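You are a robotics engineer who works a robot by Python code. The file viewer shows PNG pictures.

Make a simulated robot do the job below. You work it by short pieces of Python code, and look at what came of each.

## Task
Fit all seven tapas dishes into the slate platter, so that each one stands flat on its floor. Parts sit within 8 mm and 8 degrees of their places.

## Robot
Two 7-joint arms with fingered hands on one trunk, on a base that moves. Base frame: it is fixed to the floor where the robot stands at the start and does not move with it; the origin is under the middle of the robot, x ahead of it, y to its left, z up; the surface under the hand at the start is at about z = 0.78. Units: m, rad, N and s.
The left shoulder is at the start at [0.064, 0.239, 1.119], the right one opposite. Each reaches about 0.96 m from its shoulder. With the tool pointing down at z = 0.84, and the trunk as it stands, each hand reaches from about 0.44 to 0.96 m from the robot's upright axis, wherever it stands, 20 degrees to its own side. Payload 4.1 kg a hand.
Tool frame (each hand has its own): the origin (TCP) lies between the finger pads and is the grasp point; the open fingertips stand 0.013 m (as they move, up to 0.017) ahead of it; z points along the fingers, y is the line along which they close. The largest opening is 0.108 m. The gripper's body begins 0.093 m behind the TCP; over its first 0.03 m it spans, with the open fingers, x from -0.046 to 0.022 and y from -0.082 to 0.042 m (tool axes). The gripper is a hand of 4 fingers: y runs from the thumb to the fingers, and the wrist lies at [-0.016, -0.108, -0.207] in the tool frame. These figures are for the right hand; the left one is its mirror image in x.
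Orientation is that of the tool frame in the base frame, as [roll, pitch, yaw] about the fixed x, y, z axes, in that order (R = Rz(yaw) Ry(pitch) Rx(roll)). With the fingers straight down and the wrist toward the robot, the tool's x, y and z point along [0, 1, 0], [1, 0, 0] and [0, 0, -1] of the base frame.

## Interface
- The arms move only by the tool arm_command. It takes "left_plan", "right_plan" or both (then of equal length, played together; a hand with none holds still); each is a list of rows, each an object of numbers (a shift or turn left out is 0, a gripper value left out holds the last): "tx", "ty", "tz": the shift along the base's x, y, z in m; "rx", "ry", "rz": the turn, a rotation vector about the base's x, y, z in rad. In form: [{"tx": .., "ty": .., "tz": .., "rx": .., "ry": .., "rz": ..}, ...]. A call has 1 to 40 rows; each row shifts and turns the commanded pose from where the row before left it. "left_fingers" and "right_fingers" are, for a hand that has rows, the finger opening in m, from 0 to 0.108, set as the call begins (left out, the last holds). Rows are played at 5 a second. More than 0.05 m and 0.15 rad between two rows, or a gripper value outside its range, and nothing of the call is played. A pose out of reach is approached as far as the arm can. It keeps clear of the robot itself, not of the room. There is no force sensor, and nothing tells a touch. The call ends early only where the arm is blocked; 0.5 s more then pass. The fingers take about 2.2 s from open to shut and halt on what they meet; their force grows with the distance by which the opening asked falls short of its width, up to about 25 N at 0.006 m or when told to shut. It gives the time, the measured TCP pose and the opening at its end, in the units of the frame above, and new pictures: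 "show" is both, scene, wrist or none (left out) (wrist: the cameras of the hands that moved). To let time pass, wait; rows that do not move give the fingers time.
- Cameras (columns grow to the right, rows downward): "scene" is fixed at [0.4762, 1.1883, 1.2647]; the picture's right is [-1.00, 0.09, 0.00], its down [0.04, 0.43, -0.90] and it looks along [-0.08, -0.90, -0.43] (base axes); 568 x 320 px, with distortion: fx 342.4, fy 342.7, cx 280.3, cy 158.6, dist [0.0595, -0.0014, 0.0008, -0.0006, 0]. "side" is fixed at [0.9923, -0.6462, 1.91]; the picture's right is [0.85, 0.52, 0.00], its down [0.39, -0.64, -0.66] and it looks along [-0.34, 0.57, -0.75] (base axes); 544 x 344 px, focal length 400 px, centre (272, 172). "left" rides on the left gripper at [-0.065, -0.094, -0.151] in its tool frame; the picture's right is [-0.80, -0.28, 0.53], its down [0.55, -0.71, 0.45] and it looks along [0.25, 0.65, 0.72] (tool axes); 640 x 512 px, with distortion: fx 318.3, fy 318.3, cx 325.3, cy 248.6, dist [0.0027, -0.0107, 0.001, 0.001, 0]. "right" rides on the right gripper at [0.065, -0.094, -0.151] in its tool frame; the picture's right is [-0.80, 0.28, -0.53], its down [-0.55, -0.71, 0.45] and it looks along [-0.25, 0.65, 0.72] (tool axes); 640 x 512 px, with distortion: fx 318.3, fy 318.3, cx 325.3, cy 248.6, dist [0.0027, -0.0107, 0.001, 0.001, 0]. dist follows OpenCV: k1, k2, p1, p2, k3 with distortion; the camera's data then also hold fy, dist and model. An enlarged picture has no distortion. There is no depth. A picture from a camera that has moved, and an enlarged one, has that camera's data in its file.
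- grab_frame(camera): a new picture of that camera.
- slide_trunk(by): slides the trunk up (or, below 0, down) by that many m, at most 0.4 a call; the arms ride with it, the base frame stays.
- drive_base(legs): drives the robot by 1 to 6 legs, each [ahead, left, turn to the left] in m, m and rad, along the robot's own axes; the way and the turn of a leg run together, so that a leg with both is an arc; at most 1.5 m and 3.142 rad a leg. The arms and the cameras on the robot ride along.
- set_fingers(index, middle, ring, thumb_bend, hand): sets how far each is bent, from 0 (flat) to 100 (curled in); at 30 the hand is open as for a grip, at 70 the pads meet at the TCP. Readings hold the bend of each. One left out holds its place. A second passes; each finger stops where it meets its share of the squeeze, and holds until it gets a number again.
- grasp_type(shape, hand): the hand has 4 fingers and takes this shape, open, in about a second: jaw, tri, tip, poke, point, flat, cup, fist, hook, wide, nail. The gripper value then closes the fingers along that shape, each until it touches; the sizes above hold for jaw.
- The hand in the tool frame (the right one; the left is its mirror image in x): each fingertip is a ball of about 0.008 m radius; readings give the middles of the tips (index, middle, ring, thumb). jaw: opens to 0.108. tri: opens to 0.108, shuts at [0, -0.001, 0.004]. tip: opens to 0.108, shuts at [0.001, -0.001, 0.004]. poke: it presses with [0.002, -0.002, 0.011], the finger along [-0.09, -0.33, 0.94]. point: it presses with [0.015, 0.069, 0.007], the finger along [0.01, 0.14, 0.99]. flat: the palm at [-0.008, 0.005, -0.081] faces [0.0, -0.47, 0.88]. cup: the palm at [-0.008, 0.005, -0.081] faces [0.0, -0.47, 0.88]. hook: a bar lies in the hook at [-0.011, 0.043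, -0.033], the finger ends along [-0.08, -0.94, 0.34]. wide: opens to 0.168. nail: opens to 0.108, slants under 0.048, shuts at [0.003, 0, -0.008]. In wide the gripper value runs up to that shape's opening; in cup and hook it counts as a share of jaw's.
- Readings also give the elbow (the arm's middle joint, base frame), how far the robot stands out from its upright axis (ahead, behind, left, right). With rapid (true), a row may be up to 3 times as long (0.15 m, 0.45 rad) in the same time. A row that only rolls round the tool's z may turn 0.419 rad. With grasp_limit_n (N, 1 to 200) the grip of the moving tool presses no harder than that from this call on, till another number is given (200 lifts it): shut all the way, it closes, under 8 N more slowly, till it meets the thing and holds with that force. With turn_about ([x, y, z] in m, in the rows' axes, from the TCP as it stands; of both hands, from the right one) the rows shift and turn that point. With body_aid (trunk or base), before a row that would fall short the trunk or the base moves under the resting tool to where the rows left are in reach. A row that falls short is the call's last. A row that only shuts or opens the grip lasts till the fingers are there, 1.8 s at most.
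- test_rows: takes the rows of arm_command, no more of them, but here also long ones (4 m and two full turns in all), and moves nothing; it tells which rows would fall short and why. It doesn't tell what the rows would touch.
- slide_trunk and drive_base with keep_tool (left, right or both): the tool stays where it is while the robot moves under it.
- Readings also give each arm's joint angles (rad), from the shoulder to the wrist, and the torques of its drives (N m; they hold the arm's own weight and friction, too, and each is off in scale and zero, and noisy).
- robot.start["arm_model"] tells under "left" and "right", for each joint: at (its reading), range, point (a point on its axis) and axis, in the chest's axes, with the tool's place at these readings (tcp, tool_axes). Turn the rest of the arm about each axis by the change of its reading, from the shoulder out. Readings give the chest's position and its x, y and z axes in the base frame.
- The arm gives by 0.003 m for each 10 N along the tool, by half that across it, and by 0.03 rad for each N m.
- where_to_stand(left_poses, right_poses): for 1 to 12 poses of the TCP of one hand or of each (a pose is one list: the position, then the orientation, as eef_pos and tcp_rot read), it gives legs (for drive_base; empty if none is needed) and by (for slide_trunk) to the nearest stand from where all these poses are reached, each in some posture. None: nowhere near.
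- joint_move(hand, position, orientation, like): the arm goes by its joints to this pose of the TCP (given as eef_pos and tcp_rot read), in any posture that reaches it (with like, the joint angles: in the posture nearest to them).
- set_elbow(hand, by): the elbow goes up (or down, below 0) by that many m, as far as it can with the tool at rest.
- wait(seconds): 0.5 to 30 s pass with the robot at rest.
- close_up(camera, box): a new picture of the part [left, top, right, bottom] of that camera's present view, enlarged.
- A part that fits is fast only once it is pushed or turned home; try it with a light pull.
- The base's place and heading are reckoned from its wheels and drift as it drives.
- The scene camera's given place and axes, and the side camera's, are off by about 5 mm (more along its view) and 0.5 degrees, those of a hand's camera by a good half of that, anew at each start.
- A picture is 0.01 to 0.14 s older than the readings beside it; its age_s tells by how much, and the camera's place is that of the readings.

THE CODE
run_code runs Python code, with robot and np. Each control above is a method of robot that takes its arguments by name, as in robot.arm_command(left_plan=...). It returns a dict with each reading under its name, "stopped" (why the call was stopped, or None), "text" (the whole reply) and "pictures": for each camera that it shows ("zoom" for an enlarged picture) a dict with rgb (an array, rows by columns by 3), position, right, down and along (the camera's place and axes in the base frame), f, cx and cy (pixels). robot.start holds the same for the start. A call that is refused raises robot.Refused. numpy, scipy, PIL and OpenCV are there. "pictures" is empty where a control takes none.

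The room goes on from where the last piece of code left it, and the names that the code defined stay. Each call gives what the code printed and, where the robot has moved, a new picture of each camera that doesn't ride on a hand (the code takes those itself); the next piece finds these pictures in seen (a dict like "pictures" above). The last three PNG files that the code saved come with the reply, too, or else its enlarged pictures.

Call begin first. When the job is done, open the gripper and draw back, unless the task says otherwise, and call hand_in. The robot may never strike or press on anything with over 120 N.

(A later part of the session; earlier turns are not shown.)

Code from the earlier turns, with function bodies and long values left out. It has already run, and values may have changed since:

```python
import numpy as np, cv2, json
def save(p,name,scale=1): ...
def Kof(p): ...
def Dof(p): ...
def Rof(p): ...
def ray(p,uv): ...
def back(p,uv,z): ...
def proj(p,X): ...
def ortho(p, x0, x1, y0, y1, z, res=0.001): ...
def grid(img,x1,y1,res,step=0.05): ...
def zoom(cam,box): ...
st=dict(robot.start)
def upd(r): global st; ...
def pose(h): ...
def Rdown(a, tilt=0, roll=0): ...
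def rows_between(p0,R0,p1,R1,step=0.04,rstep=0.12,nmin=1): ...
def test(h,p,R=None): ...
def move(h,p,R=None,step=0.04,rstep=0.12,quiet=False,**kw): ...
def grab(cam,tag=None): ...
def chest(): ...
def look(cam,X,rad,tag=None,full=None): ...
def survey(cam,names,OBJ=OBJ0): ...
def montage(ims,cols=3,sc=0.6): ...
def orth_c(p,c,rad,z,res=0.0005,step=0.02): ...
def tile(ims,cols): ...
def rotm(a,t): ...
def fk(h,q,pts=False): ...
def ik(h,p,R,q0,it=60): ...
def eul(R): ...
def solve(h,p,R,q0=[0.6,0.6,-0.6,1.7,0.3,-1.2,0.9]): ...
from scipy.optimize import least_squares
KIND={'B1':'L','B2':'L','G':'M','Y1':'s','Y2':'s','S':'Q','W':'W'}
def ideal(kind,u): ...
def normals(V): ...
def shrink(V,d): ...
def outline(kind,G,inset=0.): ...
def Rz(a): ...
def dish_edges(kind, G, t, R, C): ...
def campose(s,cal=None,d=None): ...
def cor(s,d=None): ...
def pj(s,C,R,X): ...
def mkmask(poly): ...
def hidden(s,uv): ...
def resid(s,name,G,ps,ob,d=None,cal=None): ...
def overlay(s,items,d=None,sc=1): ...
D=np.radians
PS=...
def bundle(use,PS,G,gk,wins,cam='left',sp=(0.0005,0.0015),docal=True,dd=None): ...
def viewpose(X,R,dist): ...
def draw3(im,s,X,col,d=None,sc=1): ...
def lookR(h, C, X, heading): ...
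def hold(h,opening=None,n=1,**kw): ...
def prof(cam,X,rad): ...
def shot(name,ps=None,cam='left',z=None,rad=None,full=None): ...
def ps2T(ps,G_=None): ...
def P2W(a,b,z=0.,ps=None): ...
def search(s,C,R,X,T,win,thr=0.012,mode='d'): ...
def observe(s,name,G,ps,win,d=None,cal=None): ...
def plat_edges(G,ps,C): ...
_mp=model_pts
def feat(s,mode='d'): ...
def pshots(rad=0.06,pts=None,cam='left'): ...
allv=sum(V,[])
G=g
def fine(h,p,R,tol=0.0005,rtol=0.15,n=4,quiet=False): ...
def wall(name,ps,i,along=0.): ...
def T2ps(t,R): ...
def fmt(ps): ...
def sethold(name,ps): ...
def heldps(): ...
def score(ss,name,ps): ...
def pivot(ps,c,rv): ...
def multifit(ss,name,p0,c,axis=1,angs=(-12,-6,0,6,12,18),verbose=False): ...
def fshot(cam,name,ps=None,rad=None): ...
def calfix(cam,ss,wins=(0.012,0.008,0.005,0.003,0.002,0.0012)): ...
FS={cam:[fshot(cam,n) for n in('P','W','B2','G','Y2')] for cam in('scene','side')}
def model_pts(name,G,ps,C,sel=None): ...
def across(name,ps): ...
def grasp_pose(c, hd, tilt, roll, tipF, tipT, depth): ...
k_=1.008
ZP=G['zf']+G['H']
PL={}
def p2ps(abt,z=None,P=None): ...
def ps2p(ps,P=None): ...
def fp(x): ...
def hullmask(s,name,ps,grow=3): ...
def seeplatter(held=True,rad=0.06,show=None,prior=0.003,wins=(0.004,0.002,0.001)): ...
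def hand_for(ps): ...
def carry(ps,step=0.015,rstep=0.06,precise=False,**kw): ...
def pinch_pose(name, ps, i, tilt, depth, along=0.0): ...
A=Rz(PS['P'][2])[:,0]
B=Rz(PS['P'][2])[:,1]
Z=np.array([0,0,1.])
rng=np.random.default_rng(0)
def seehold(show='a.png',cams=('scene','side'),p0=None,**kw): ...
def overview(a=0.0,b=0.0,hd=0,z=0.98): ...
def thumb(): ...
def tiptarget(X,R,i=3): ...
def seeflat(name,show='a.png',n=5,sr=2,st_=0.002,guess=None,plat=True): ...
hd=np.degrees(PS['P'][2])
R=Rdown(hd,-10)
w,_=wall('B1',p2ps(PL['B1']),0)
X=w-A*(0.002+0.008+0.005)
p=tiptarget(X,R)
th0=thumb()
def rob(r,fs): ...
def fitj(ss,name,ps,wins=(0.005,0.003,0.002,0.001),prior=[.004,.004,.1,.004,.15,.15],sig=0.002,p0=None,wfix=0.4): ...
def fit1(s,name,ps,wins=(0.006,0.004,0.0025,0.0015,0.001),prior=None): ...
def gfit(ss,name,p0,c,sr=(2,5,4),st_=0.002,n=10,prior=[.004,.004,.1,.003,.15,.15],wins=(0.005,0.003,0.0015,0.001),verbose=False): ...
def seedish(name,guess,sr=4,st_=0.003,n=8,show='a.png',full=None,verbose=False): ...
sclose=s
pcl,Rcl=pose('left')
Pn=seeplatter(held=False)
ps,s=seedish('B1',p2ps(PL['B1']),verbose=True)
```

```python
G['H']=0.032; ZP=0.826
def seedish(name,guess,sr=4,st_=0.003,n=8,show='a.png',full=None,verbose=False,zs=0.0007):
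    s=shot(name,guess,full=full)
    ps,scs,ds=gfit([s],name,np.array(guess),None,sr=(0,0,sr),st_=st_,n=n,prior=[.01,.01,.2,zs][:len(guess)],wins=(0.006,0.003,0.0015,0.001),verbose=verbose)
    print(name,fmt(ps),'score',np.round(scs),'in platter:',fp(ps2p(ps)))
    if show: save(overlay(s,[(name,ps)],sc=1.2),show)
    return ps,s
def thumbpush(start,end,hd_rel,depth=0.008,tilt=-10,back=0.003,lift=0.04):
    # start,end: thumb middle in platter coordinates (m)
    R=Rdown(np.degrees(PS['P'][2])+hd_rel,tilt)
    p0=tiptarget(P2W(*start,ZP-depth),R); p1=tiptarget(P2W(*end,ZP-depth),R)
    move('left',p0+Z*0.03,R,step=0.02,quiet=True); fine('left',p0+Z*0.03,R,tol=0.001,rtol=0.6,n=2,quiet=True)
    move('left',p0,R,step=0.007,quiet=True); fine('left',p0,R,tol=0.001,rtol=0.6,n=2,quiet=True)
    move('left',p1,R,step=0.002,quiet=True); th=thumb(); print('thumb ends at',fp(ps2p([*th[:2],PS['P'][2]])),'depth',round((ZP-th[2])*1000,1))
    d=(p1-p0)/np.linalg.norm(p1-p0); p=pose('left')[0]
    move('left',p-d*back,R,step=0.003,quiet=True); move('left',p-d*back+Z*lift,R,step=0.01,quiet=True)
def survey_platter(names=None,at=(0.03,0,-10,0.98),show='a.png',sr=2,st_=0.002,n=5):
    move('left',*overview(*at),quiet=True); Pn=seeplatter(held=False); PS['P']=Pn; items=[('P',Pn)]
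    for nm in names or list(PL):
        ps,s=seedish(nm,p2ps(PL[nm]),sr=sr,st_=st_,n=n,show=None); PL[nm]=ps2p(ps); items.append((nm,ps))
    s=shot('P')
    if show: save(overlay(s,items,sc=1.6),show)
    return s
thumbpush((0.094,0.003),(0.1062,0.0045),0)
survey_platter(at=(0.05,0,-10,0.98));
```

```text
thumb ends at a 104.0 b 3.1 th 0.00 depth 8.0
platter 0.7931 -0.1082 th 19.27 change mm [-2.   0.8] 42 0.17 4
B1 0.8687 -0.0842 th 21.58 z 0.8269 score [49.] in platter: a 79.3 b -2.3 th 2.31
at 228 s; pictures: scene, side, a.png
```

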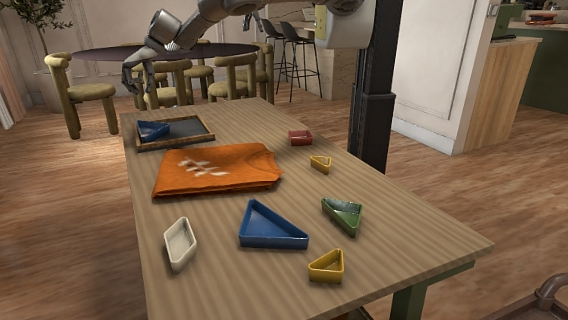

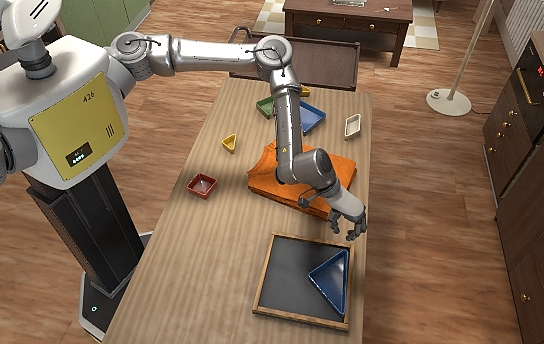

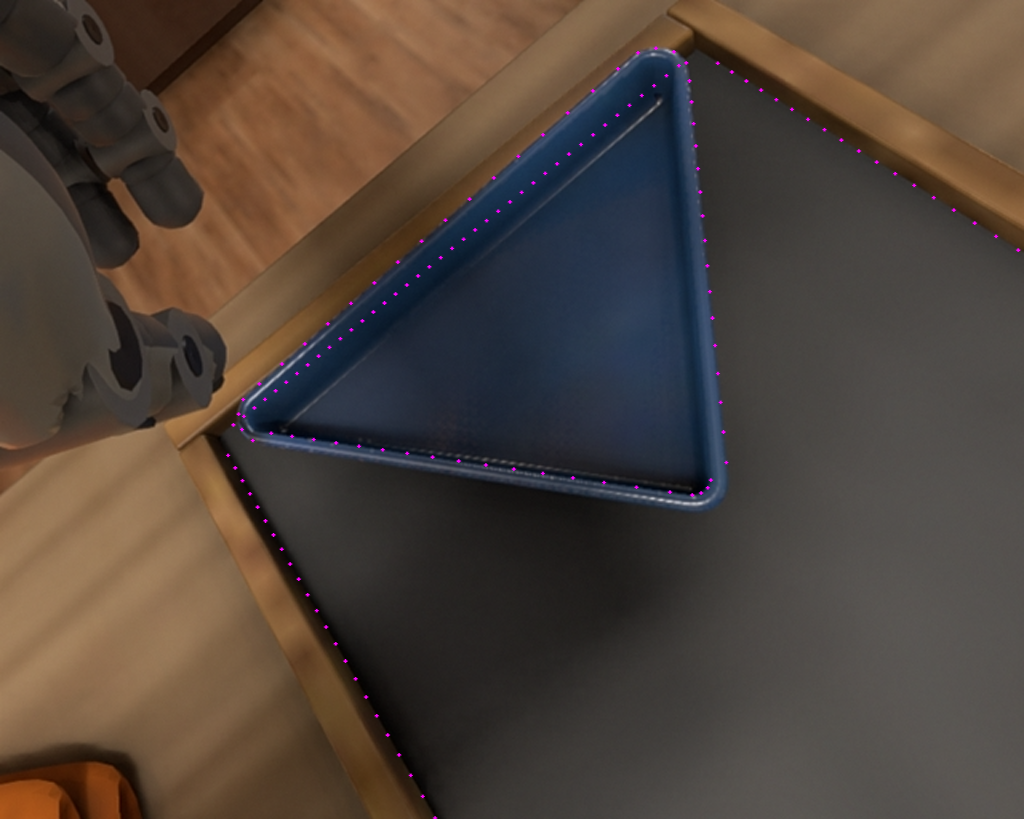

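```python
P0=np.array([0.79462,-0.10842,0.33755])
def plat_edges(G,ps,C):
    X=[];T=[];N=[];K=[]; L=G['Lp']/2; n=40; s=np.linspace(-0.93,0.93,n); re=G['re']
    for k in range(4):
        R=Rz(ps[2]+k*np.pi/2)
        for kind,(d,z,sg) in enumerate([(L+re,G['zt']-re,-1),(L+re,G['zf']+re,-1),(L+G['w']-re,G['zt']-re,1),(L+G['w']-re,G['zf']+re,1)]):
            x=np.c_[np.full(n,d),s*L,np.full(n,z)]@R.T+[ps[0],ps[1],(ps[3] if len(ps)>3 else 0)]
            m=np.cross(x-C,R[:,1]); m/=np.linalg.norm(m,axis=1)[:,None]; m*=np.sign(m@R[:,0])[:,None]
            X.append(x+sg*re*m); T.append(np.tile(R[:,1],(n,1))); N.append(np.tile(R[:,0],(n,1))); K+= [kind]*n
    return np.vstack(X),np.vstack(T),np.vstack(N),np.array(K)
def model_pts(name,G,ps,C,sel=None):
    if name=='P':
        X,T,N,K=plat_edges(G,ps,C)
        if sel is None:
            v=X-C; c=(v*N).sum(1)/np.linalg.norm(v,axis=1); far=np.linalg.norm(v,axis=1)>0.8
            sel=np.where(((K==0)&(c<-0.03))|((K==1)&(c>np.where(far,0.08,0.2)))|((K==2)&(c>0.04))|((K==3)&(c<-0.2)))[0]
        return X[sel],T[sel],sel
    return _mp(name,G,ps,C,sel)
def observe(s,name,G,ps,win,d=None,cal=None):
    C,R=campose(s,cal,d); X,T,sel=model_pts(name,G,ps,C)
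    e,n,ppm,ok=search(s,C,R,X,T,win,mode='p' if name=='P' else 'd')
    if name=='P':
        k2=(sel//40)%4==2
        if k2.any():
            e2,n2,_,ok2=search(s,C,R,X[k2],T[k2],win,mode='d'); e[k2]=e2; ok[k2]=ok2
    if 'occ' in s:
        uv=np.clip(pj(s,C,R,X),0,np.array(s['rgb'].shape[1::-1])-1).astype(int)
        for nm,m in s['occ'].items():
            if nm!=name: ok&=m[uv[:,1],uv[:,0]]==0
    sel=sel[ok] if name=='P' else (sel[0][ok],sel[1][ok])
    return dict(sel=sel,e=e[ok],n=n[ok],ppm=ppm[ok])
cal,g,ps,dd=bundle(allv,{'P':P0.copy()},G,['Lp','w','zt','zf'],(0.002,0.0015,0.001),sp=(0.0004,0.001),docal=False); print(ps)
G.update({k:g[k] for k in('Lp','w','zt','zf')})
PS['P']=P0.copy(); s=survey_platter(at=(0.0,0,-10,1.02),show='a.png')
```

```text
0.002 med 0.053 752
0.0015 med 0.049 759
0.001 med 0.049 762
cal mm [-2.47  0.9   3.4 ] deg [ 0.077 -0.029 -0.037] sd [0. 0. 0.] [0. 0. 0.]
{'Lp': (np.float64(242.04), np.float64(0.34)), 'w': (np.float64(13.9), np.float64(0.17)), 'zt': (np.float64(809.03), np.float64(0.61)), 'zf': (np.float64(793.91), np.float64(0.6))}
pose dev rms mm [0.47 0.21 0.48] deg [0.029 0.055 0.027]
{'P': array([ 0.79457896, -0.10843458,  0.33769755])}
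platter 0.7946 -0.1081 th 19.32 change mm [-0.1  0.3] 103 0.08 4
B1 0.8702 -0.0840 th 21.59 z 0.8263 score [54.] in platter: a 79.4 b -2.2 th 2.27
at 229 s; pictures: scene, side, a.png
```

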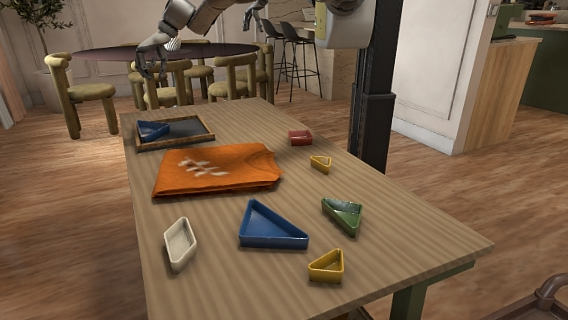

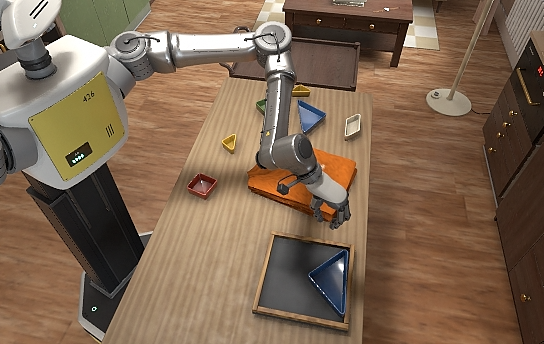

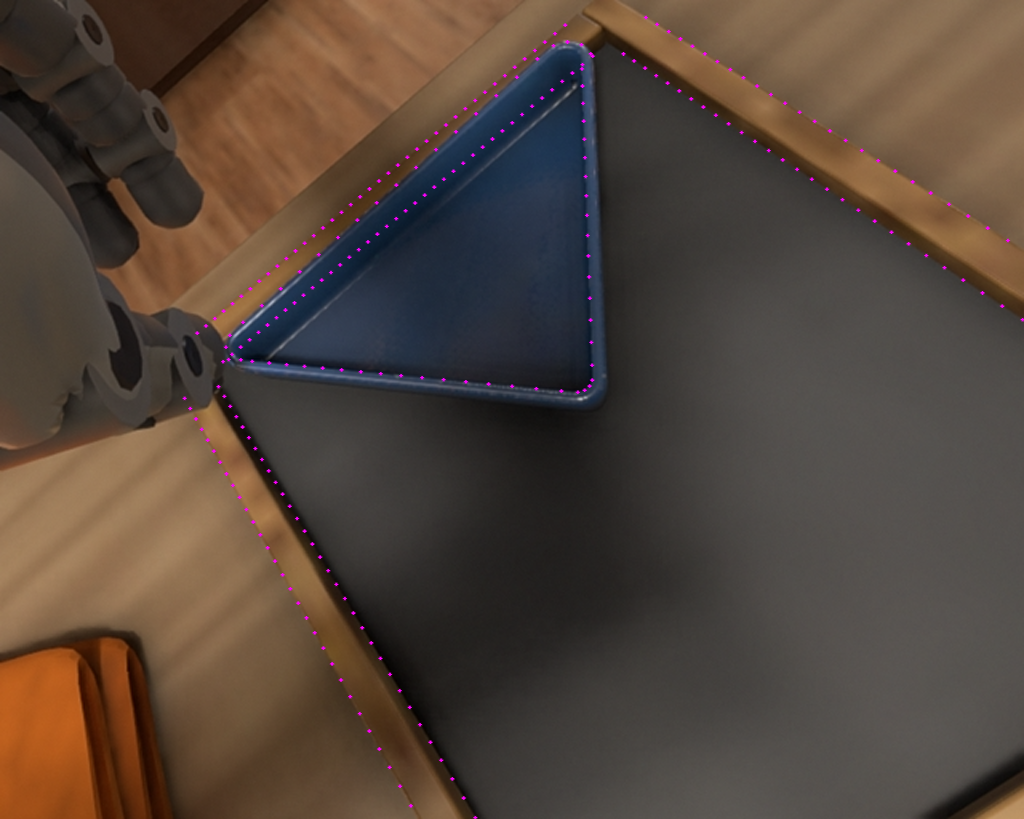

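```python
thumbpush((0.097,0.045),(0.1075,0.046),0)
s=survey_platter(at=(0.0,0,-10,1.02),show='a.png')
# side camera, calibrated on the platter in the frame of P0
def sideshots():
    out=[]
    for a,b in[(0.07,0.07),(0.07,-0.07),(-0.07,0.07),(-0.07,-0.07)]:
        s=prof('side',P2W(a,b,0.805,P0),0.075); s['tag']='P'; s['ps']=P0; s['occ']={n:hullmask(s,n,p2ps(PL[n],P=P0),1) for n in PL}; out.append(s)
    return out
ss=sideshots()
calfix('side',ss+[x for x in FS['side'] if x['tag'] in('W','B2','Y2')],wins=(0.003,0.002,0.001))
def sidecheck(names=None,show='b.png',n=4,st_=0.0015,sr=1.5):
    out={}; 
    for nm in names or list(PL):
        g=p2ps(PL[nm],P=P0); s=fshot('side',nm,g,{'L':0.105,'M':0.075,'W':0.08}.get(KIND[nm],0.065)); best=[]
        for i in range(n):
            q=g.copy(); q[:2]+=st_*rng.normal(size=2)*(i>0); q[2]+=D(sr)*rng.normal()*(i>0)
            ps,k,md=fit1(s,nm,q,wins=(0.004,0.002,0.001)[i%2:],prior=[.02,.02,.3,.0001]); best.append((score([s],nm,ps),ps))
        sc_,ps=max(best,key=lambda x:x[0]); out[nm]=ps; print('side:',nm,fp(ps2p(ps,P0)),'score',round(sc_))
    s=prof('side',P2W(0,0,0.81,P0),0.15)
    if show: save(overlay(s,list(out.items())+[('P',P0)],sc=2),show)
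    return out
sidecheck();
```

```text
thumb ends at a 105.5 b 46.3 th 0.00 depth 10.3
platter 0.7946 -0.1090 th 19.33 change mm [ 0.  -0.8] 101 0.14 4
B1 0.8713 -0.0835 th 20.71 z 0.8263 score [52.] in platter: a 80.8 b -1.4 th 1.38
side [4.9 7.6 2.1] [0.18 0.17 0.19] [('P', 69, np.float64(0.12)), ('P', 75, np.float64(0.08)), ('P', 87, np.float64(0.14)), ('P', 83, np.float64(0.08)), ('W', 53, np.float64(0.15)), ('B2', 60, np.float64(0.21)), ('Y2', 36, np.float64(0.1))]
side: B1 a 81.3 b -3.4 th 1.37 score 43
at 240 s; pictures: scene, side, a.png, b.png
```

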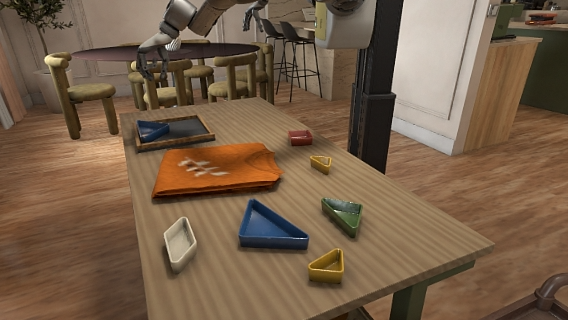

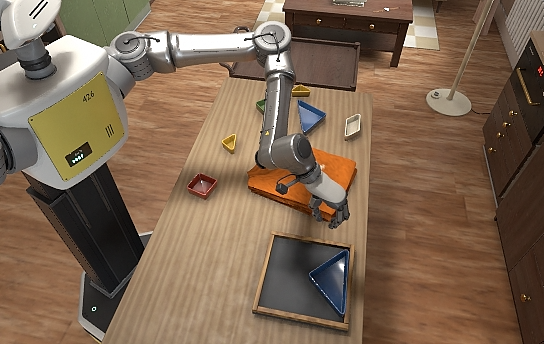

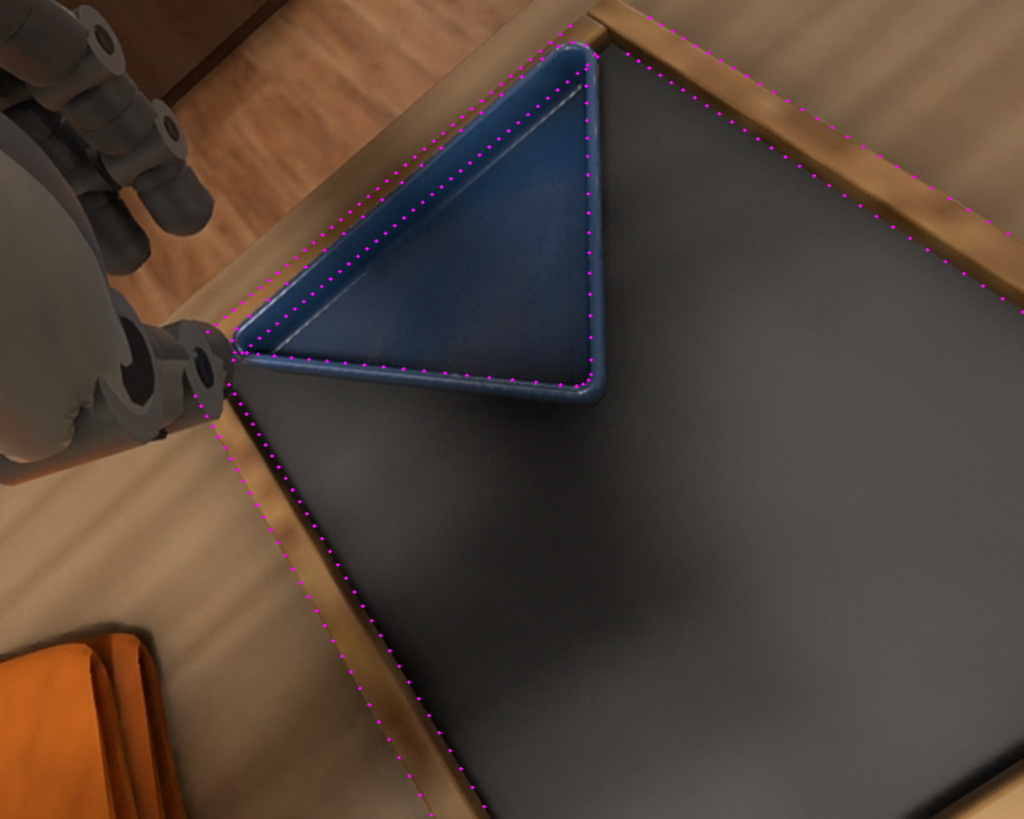

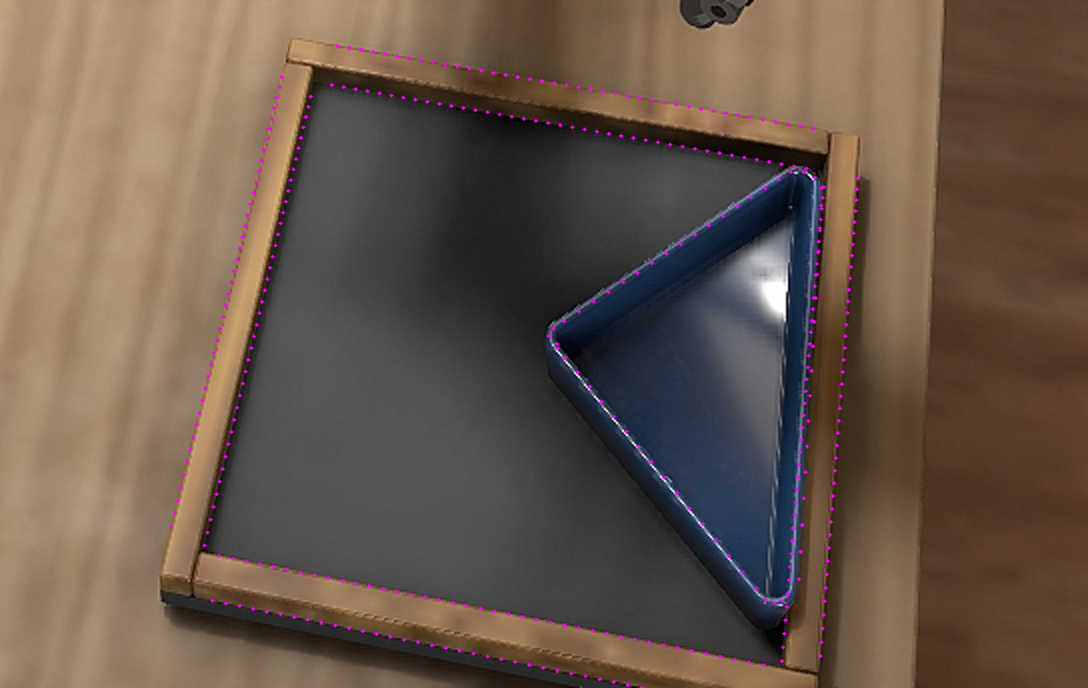

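```python
def thumbpush(start,end,hd_rel,depth=0.008,tilt=-10,back=0.003,lift=0.04):
    R=Rdown(np.degrees(PS['P'][2])+hd_rel,tilt)
    p0=tiptarget(P2W(*start,ZP-depth),R); p1=tiptarget(P2W(*end,ZP-depth),R); d=(p1-p0)/np.linalg.norm(p1-p0)
    move('left',p0+Z*0.03,R,step=0.02,quiet=True); fine('left',p0+Z*0.03,R,tol=0.001,rtol=0.6,n=2,quiet=True)
    move('left',p0,R,step=0.007,quiet=True); fine('left',p0,R,tol=0.001,rtol=0.6,n=2,quiet=True)
    move('left',p1,R,step=0.002,quiet=True)
    if (p1-pose('left')[0])@d>0.0008: move('left',p1,R,step=0.001,quiet=True)
    th=thumb(); print('thumb ends at',fp(ps2p([*th[:2],PS['P'][2]])),'depth',round((ZP-th[2])*1000,1),'tcp short',round((p1-pose('left')[0])@d*1000,1))
    p=pose('left')[0]
    move('left',p-d*back,R,step=0.003,quiet=True); move('left',p-d*back+Z*lift,R,step=0.01,quiet=True)
thumbpush((0.099,0.05),(0.109,0.051),0)
s=survey_platter(at=(0.0,0,-10,1.02),show=None)
```

```text
thumb ends at a 109.8 b 52.1 th 0.00 depth 9.6 tcp short 0.1
platter 0.7940 -0.1084 th 19.43 change mm [-0.5  0.5] 90 0.25 4
B1 0.8715 -0.0857 th 19.43 z 0.8253 score [45.] in platter: a 80.6 b -4.4 th 0.00
at 252 s; pictures: scene, side, 543_zoom.png, 545_zoom.png, 547_zoom.png
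```

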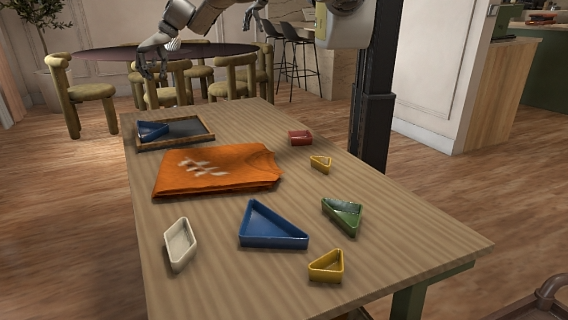

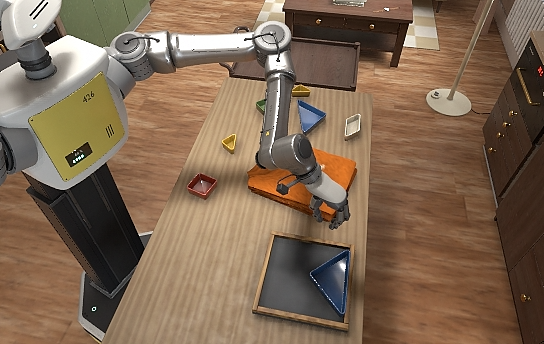

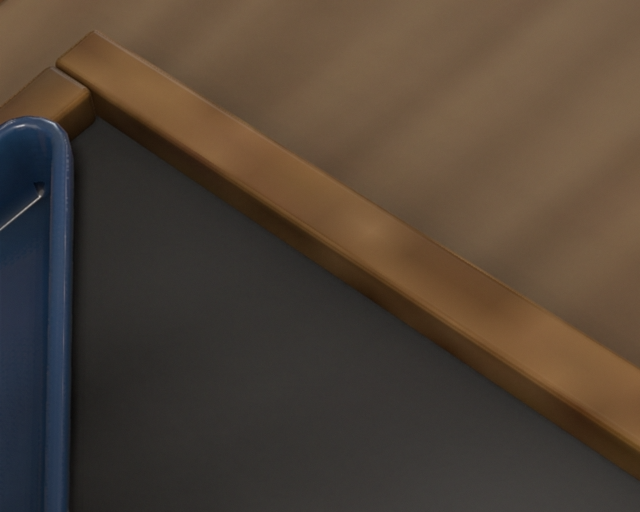

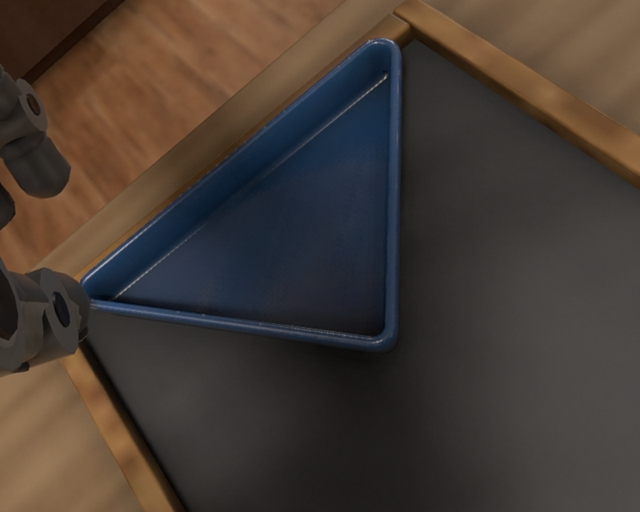

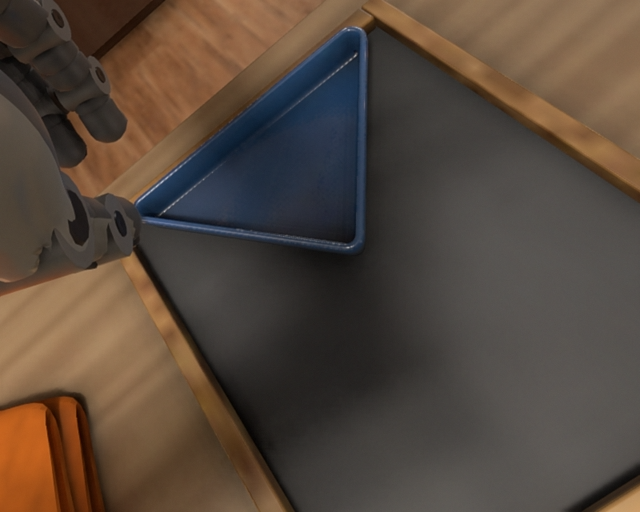

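```python
ps,s=seedish('B1',p2ps([0.083,-0.0005,0]),n=12,st_=0.002,sr=1,verbose=True,show=None)
save(overlay(s,[('B1',ps)],sc=2),'a.png')
```

```text
0.8735 -0.0814 th 19.40 z 0.8252 [49.]
    0.8735 -0.0814 th 19.40 z 0.8252 [49.]
    0.8735 -0.0814 th 19.39 z 0.8252 [49.]
    0.8735 -0.0814 th 19.40 z 0.8252 [49.]
    0.8735 -0.0814 th 19.40 z 0.8252 [49.]
B1 0.8735 -0.0814 th 19.40 z 0.8252 score [49.] in platter: a 83.9 b -1.0 th -0.03
at 252 s; pictures: a.png
```

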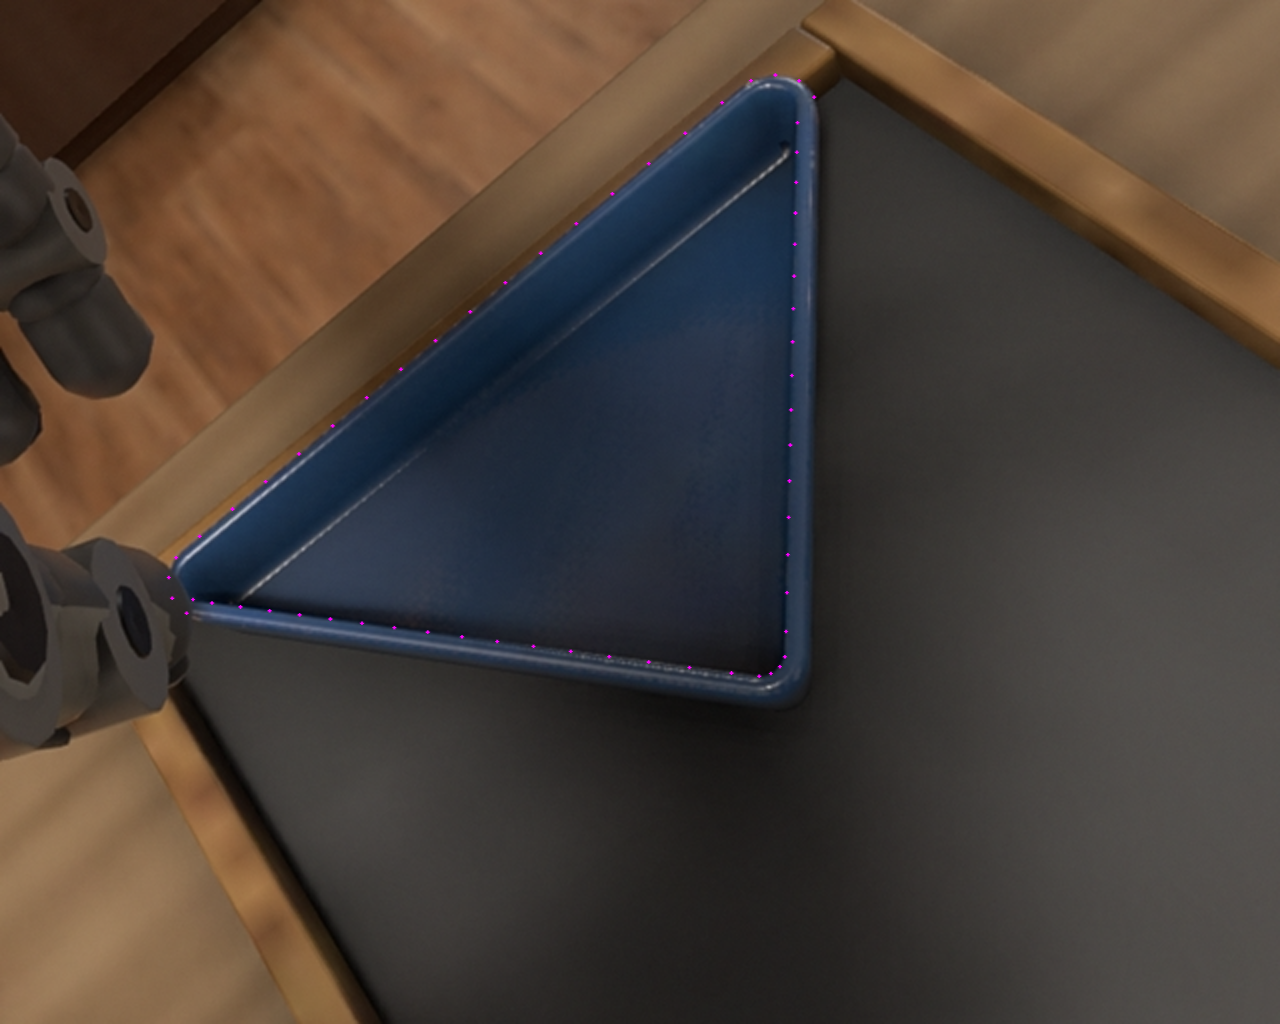

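```python
PL['B1']=np.array([0.0834,-0.0008,0.])
TG={'B1':(0.08*k_,0,0),'B2':(0,0.08*k_,90),'G':(-0.08*k_,-0.08*k_,45),'Y2':(-0.1*k_,0.06*k_,180),'S':(-0.06*k_,0,-45),'Y1':(0,-0.04*k_,-90),'W':(0.03*k_,-0.09*k_,-90)}
EDGE={'B2':1,'G':0,'Y2':1,'S':0,'Y1':0,'W':0}
PS['S']=np.array([0.298,0.02,D(3)]); PS['Y1']=np.array([0.262,0.243,D(40)])
def layout(D_,name='a.png',extra=None):
    im=np.full((640,640,3),255,np.uint8); f=lambda P:np.c_[320-P[:,1]*2400,320-P[:,0]*2400]
    L=G['Lp']/2; cv2.polylines(im,[f(np.array([[L,L],[L,-L],[-L,-L],[-L,L]])).astype(np.int32)],True,(120,80,0),1)
    for n,(a,b,t) in D_.items():
        P,N=outline(KIND[n],G); P=P@Rz(D(t))[:2,:2].T+[a,b]; cv2.polylines(im,[(f(P)*8).astype(np.int32)],True,(0,0,160),1,cv2.LINE_AA,3); cv2.putText(im,n,tuple(f(np.array([[a,b]]))[0].astype(int)),0,0.6,(0,0,0),1)
    save(im,name)
layout(TG)
for n in EDGE:
    for lab,ps in(('pick',PS[n]),('place',p2ps(TG[n]))):
        p,R=pinch_pose(n,ps,EDGE[n],15,0.015); hd=wall(n,ps,EDGE[n])[1]; q=solve('left',p,Rdown(0))[0]
        for a in np.linspace(0,hd,5): q,e,m,P=solve('left',p,Rdown(a,15),q)
        print(n,lab,p.round(3),round(hd),'err %.3f margin %.2f'%(e,m),q.round(1))
```

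```text
B2 pick [0.514 0.54  0.803] -10 err 0.000 margin 0.92 [ 0.2  1.1 -0.1  1.   1.4 -1.1 -0.7]
B2 place [ 0.744 -0.082  0.817] -116 err 0.000 margin 0.74 [ 1.   0.6 -1.2  1.2  1.6 -1.3 -1.3]
G pick [0.299 0.529 0.803] 20 err 0.000 margin 0.79 [-0.1  1.8 -1.2  1.6  1.2  0.1  0.7]
G place [ 0.756 -0.188  0.817] 64 err 0.000 margin 0.41 [ 1.1  0.3 -1.3  1.3  0.9 -1.6  2.3]
Y2 pick [0.354 0.713 0.803] 78 err 0.047 margin 0.00 [ 0.5  1.3 -2.6  0.4  0.9  0.7  2.8]
Y2 place [ 0.703 -0.096  0.817] -26 err 0.000 margin 0.81 [ 0.9  0.7 -1.2  1.7  0.8 -1.1  0.8]
S pick [0.338 0.022 0.803] 3 err 0.004 margin 0.00 [-0.1  1.1 -1.1  2.5 -0.1 -1.4  1.4]
S place [ 0.773 -0.146  0.817] -26 err 0.000 margin 0.94 [ 1.   0.5 -1.2  1.4  0.9 -1.1  0.6]
Y1 pick [0.276 0.255 0.803] 40 err 0.000 margin 0.25 [-0.5  1.7 -0.9  2.3 -0.2 -0.8  2.4]
Y1 place [ 0.813 -0.163  0.817] -71 err 0.000 margin 0.75 [ 1.1  0.3 -1.1  0.9  1.3 -1.1 -0.6]
W pick [0.671 0.595 0.803] 20 err 0.086 margin 0.11 [ 0.8  0.9 -0.8  0.1  1.6 -0.9 -0.5]
W place [ 0.862 -0.21   0.817] -71 err 0.026 margin 0.28 [ 1.3  0.1 -1.2  0.3  1.6 -1.  -0.9]
at 252 s; pictures: a.png
```

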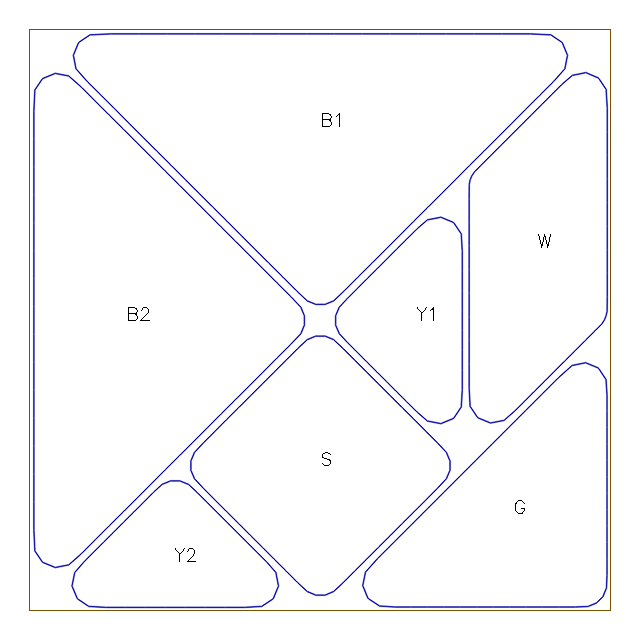

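```python
def go(p,R,**kw):
    t=test('left',p,R)
    if not t.startswith('every'): raise RuntimeError(t[:400])
    return move('left',p,R,**kw)
def locate(name,hd,z=0.95,show='a.png',n=8,st_=0.003,sr=3):
    R=Rdown(hd); c=PS[name]; go(np.array([c[0],c[1],z])+R@np.array([0.06,0.02,0])*[1,1,0],R)
    ps,s=seedish(name,np.r_[c[:3],G['zr']],n=n,st_=st_,sr=sr,show=show); PS[name]=ps[:3].copy(); return ps
def approach(name,tilt=15,depth=0.018,op=0.017,along=0.):
    p,R=pinch_pose(name,PS[name],EDGE[name],tilt,depth,along)
    go(p+Z*0.07,R,left_fingers=op); move('left',p+Z*0.04,R,step=0.015,quiet=True); fine('left',p+Z*0.04,R,tol=0.001,rtol=0.5,n=2,quiet=True)
    ps,s=seedish(name,np.r_[PS[name],G['zr']],n=4,st_=0.001,sr=1,show=None)
    if np.abs(ps[:2]-PS[name][:2]).max()<0.003: PS[name]=ps[:3].copy()
    p,R=pinch_pose(name,PS[name],EDGE[name],tilt,depth,along)
    move('left',p+Z*0.003,R,step=0.007,quiet=True); move('left',p,R,step=0.002,quiet=True); fine('left',p,R,tol=0.001,rtol=0.6,n=2)
    sethold(name,PS[name]); return p,R
go([0.66,0.25,1.0],Rdown(0))
locate('B2',-5)
p,R=approach('B2'); ps,ss=seehold(show='b.png',n=3,sr=(1,1,1),st_=0.001); print(st['left_joint angles'])
```

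```text
left at [0.6592 0.2521 0.9975] err mm [-0.8  2.1 -2.5] rot deg [-0.06 -0.15 -0.27] open 0.0204
left at [0.4863 0.6045 0.9513] err mm [ 0.6 -2.9  1.3] rot deg [0.07 0.2  0.31] open 0.0204
B2 0.4607 0.5490 th 215.34 z 0.8126 score [53.] in platter: a -95.7 b 730.9 th -164.09
left at [0.5148 0.5418 0.8706] err mm [0.3 1.9 0.6] rot deg [ 0.01  0.04 -0.06] open 0.0165
B2 0.4616 0.5485 th 215.39 z 0.8120 score [41.] in platter: a -95.0 b 730.0 th -164.04
fine 1 [0.515  0.5372 0.8014] err mm [-0.4 -2.2  1.4] rot [ 0.36  0.04 -0.06]
held 0.4592 0.5491 th -144.61 z 0.8122 tilt -0.11 0.42 | change mm [-2.4  0.6  0.1] deg [ 0.   -0.11  0.42] score [35. 37. 37.] shift [array([ 1.1, -0.6]), array([-1.3, -0.4])]
[0.611, 1.426, -1.321, 0.958, 2.36, -0.656, -0.904]
at 264 s; pictures: scene, side, a.png, b.png
```

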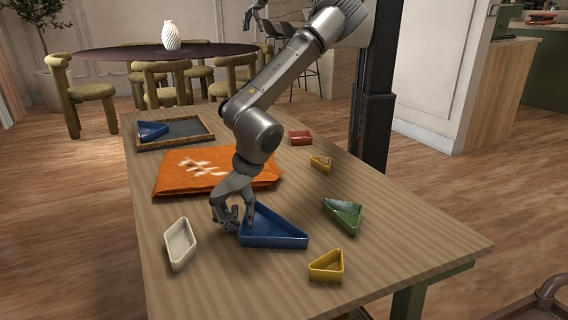

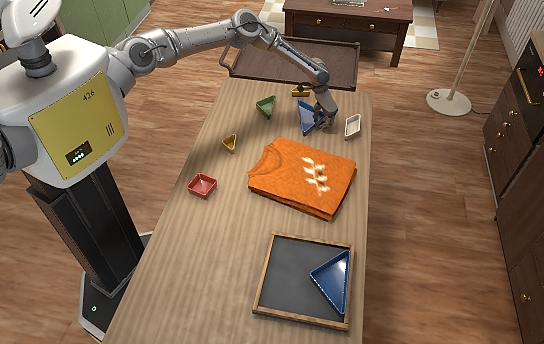

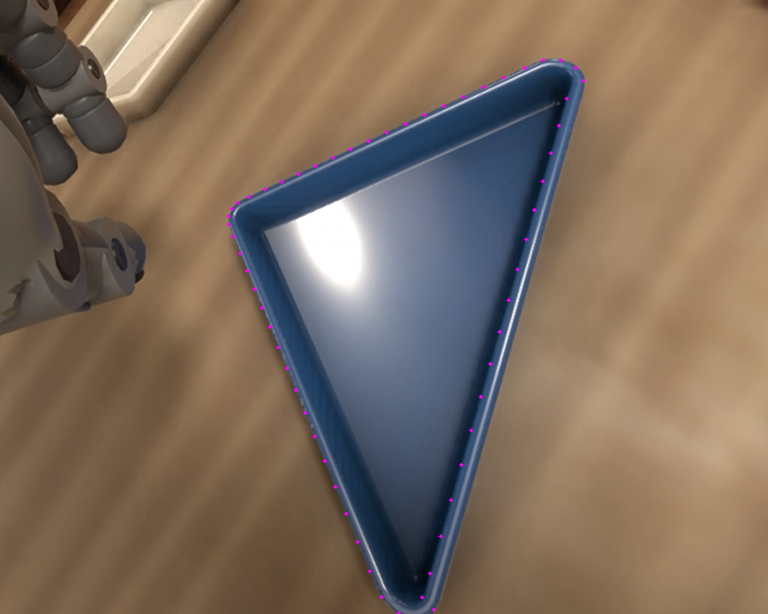

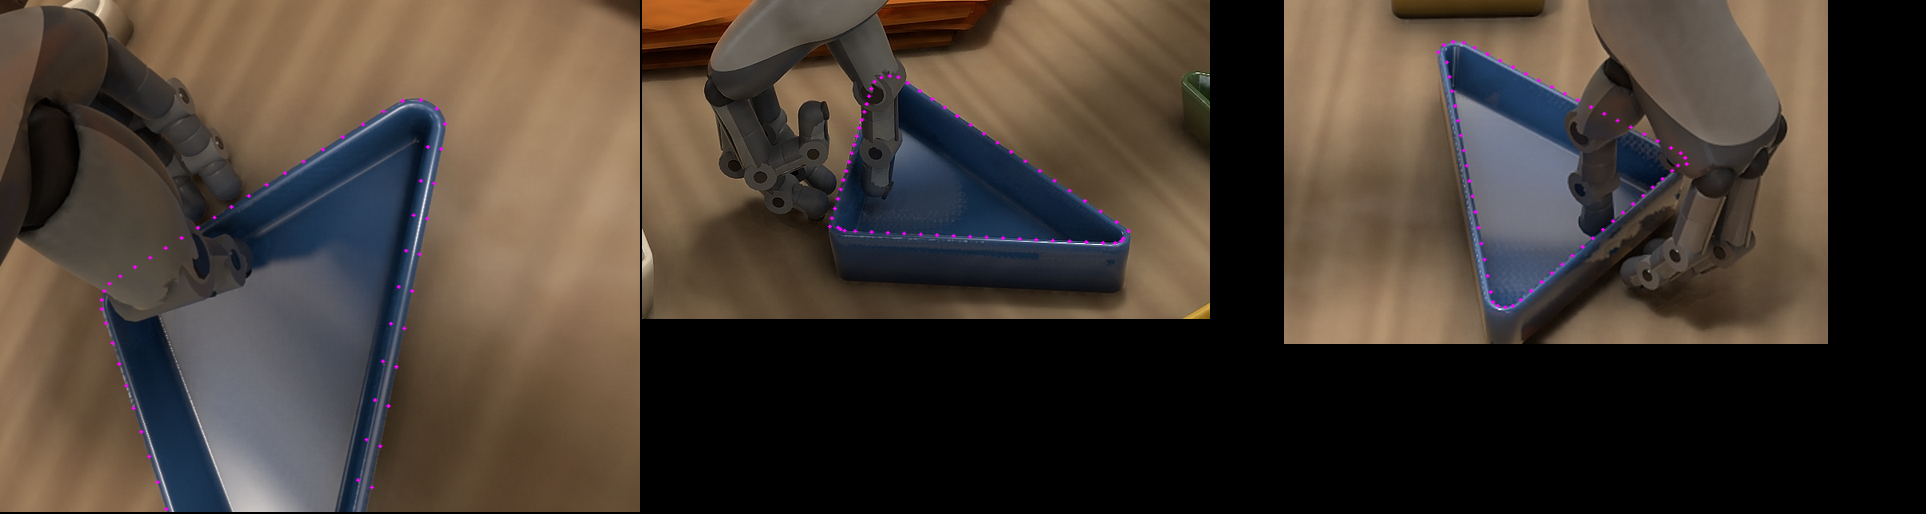

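```python
PS['B2']=ps[:3].copy(); p,R=pinch_pose('B2',PS['B2'],1,15,0.018)
fine('left',p,R,tol=0.001,rtol=0.6,n=5); sethold('B2',PS['B2'])
hold('left',0.0,3); print(st['left_opening'],st['left_fingertips'])
ps,ss=seehold(show='a.png',n=5,sr=(1,2,3),st_=0.001)
p,R=pose('left'); move('left',p+Z*0.012,R,step=0.003); hold('left',None,3)
ps,ss=seehold(show='b.png',n=8,sr=(3,3,2),st_=0.001); print(st['left_fingertips'])
```

```text
fine 3 [0.5132 0.5406 0.8004] err mm [0.2 0.6 0.4] rot [-0.4   0.4  -0.12]
0.0 [[-0.0055, 0.0063, 0.0035], [0.0076, 0.0056, 0.0049], [0.0262, -0.007, -0.0657], [-0.0008, -0.0089, 0.0029]]
held 0.4575 0.5469 th -139.61 z 0.8093 tilt -0.09 0.11 | change mm [-1.2 -3.6 -1.7] deg [ 5.11 -0.01 -0.06] score [30. 32. 38.] shift [array([-0.4,  1.1]), array([-1.5,  0.4])]
left at [0.5139 0.5413 0.813 ] err mm [ 1.2 -0.6  1.6] rot deg [-0.1  -0.22  0.12] open 0.0
held 0.4599 0.5450 th -139.38 z 0.8207 tilt 2.61 2.60 | change mm [ 1.2 -1.  -1.7] deg [0.12 2.53 2.43] score [29. 39. 39.] shift [array([-0.7, -0.4]), array([0.8, 0.7])]
[[-0.0092, 0.0058, 0.0036], [0.0101, 0.0047, 0.0018], [0.0269, -0.0054, -0.0704], [-0.0014, -0.0102, 0.0036]]
at 270 s; pictures: scene, side, a.png, b.png
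```

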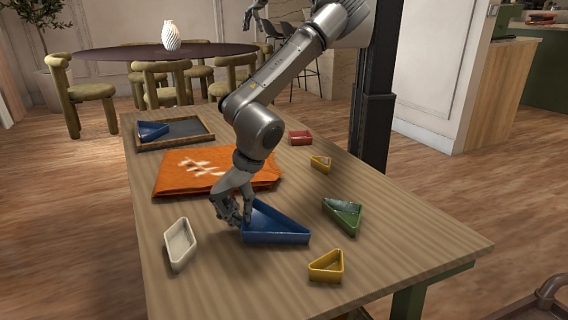

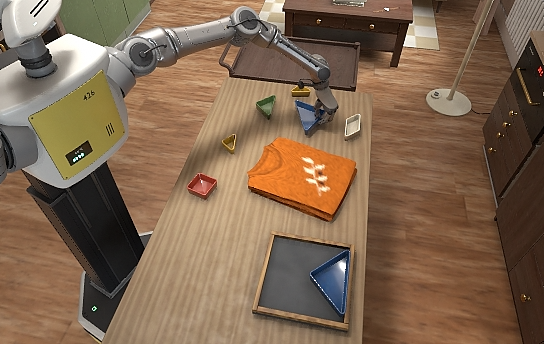

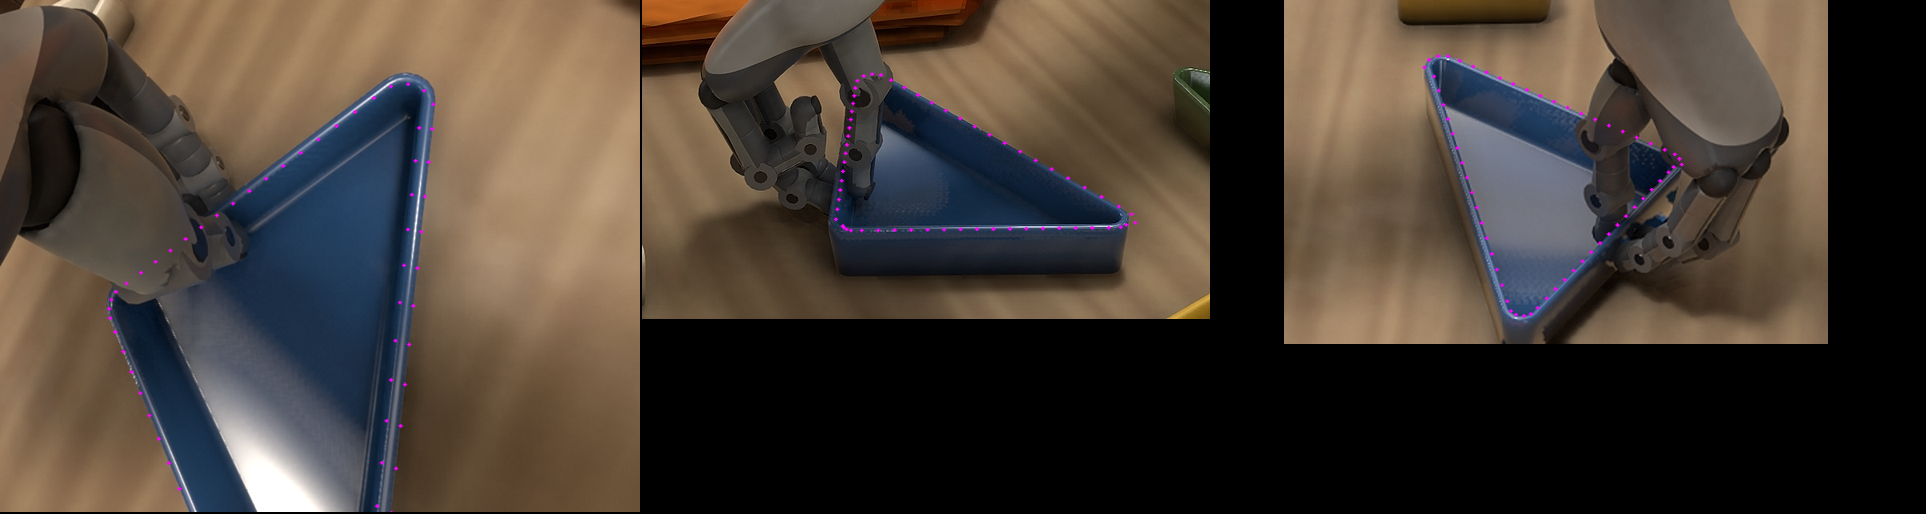

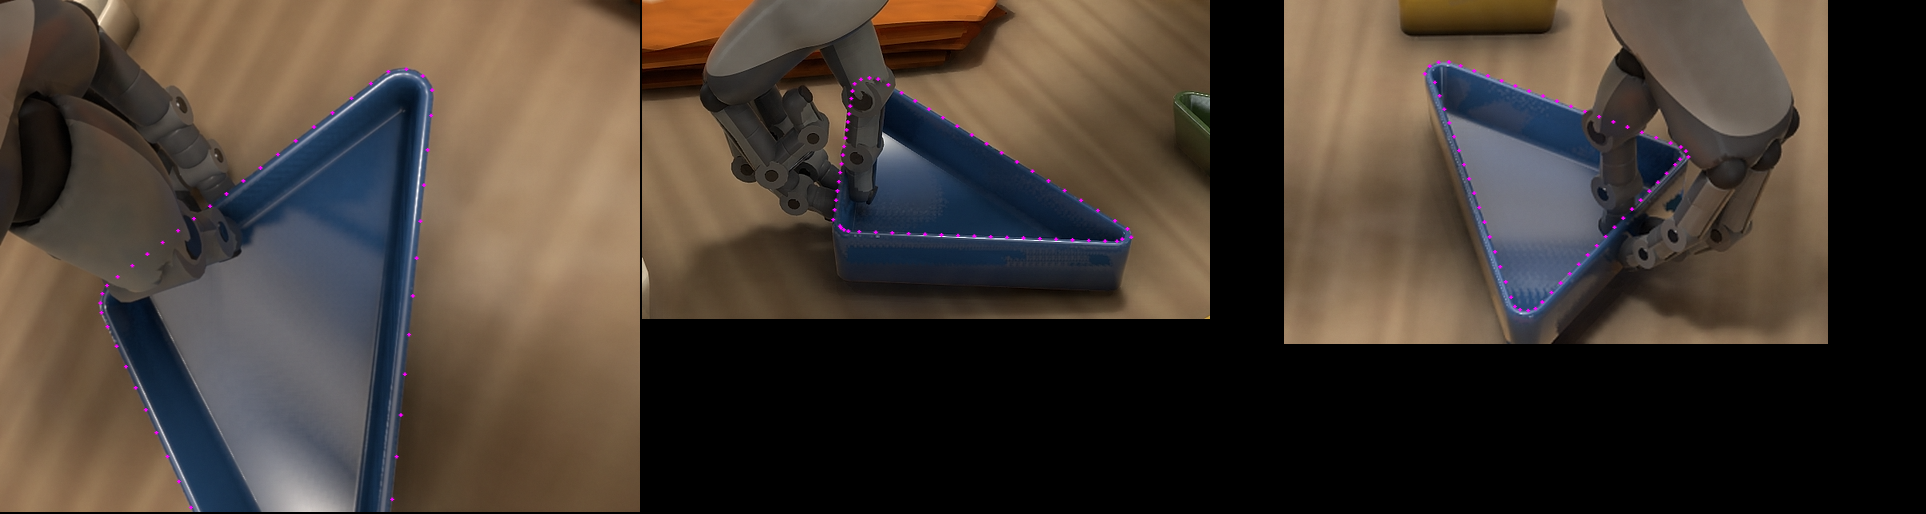

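```python
def level(h,z=None):
    q=h.copy(); q[4:]=0
    if z is not None: q[3]=z
    return q
carry(level(heldps(),0.830),step=0.003,rstep=0.02); hold('left',None,3)
ps,ss=seehold(show='a.png',n=6,sr=(2,2,1.5),st_=0.001); print(st['left_fingertips'])
p,R=pose('left')
for d in(0.03,0,0.03,0): move('left',p+np.array([0,-d,0]),R,step=0.012,quiet=True)
upd(robot.wait(seconds=8))
ps,ss=seehold(show='b.png',n=6,sr=(2,2,1.5),st_=0.001); print(st['left_fingertips'])
```

```text
left at [0.5127 0.5415 0.8185] err mm [-0.6  0.4  0. ] rot deg [ 0.09 -0.08  0.03] open 0.0
held 0.4579 0.5448 th -139.50 z 0.8287 tilt 0.16 -0.11 | change mm [-1.4 -0.8 -1.7] deg [-0.15  0.18 -0.23] score [29. 37. 35.] shift [array([1.2, 0.2]), array([-1.1,  1. ])]
[[-0.0092, 0.0058, 0.0036], [0.0097, 0.005, 0.0033], [0.0269, -0.0054, -0.0704], [-0.0011, -0.0081, 0.0034]]
held 0.4589 0.5419 th -137.30 z 0.8343 tilt -2.44 -2.10 | change mm [ 1.7 -2.3  4.1] deg [ 2.31 -2.16 -2.15] score [33. 42. 36.] shift [array([1. , 0.4]), array([-1. ,  1.4])]
[[-0.0074, 0.0076, 0.0044], [0.0096, 0.0052, 0.0031], [0.0269, -0.0054, -0.0704], [-0.0009, -0.0096, 0.0018]]
at 285 s; pictures: scene, side, a.png, b.png
```

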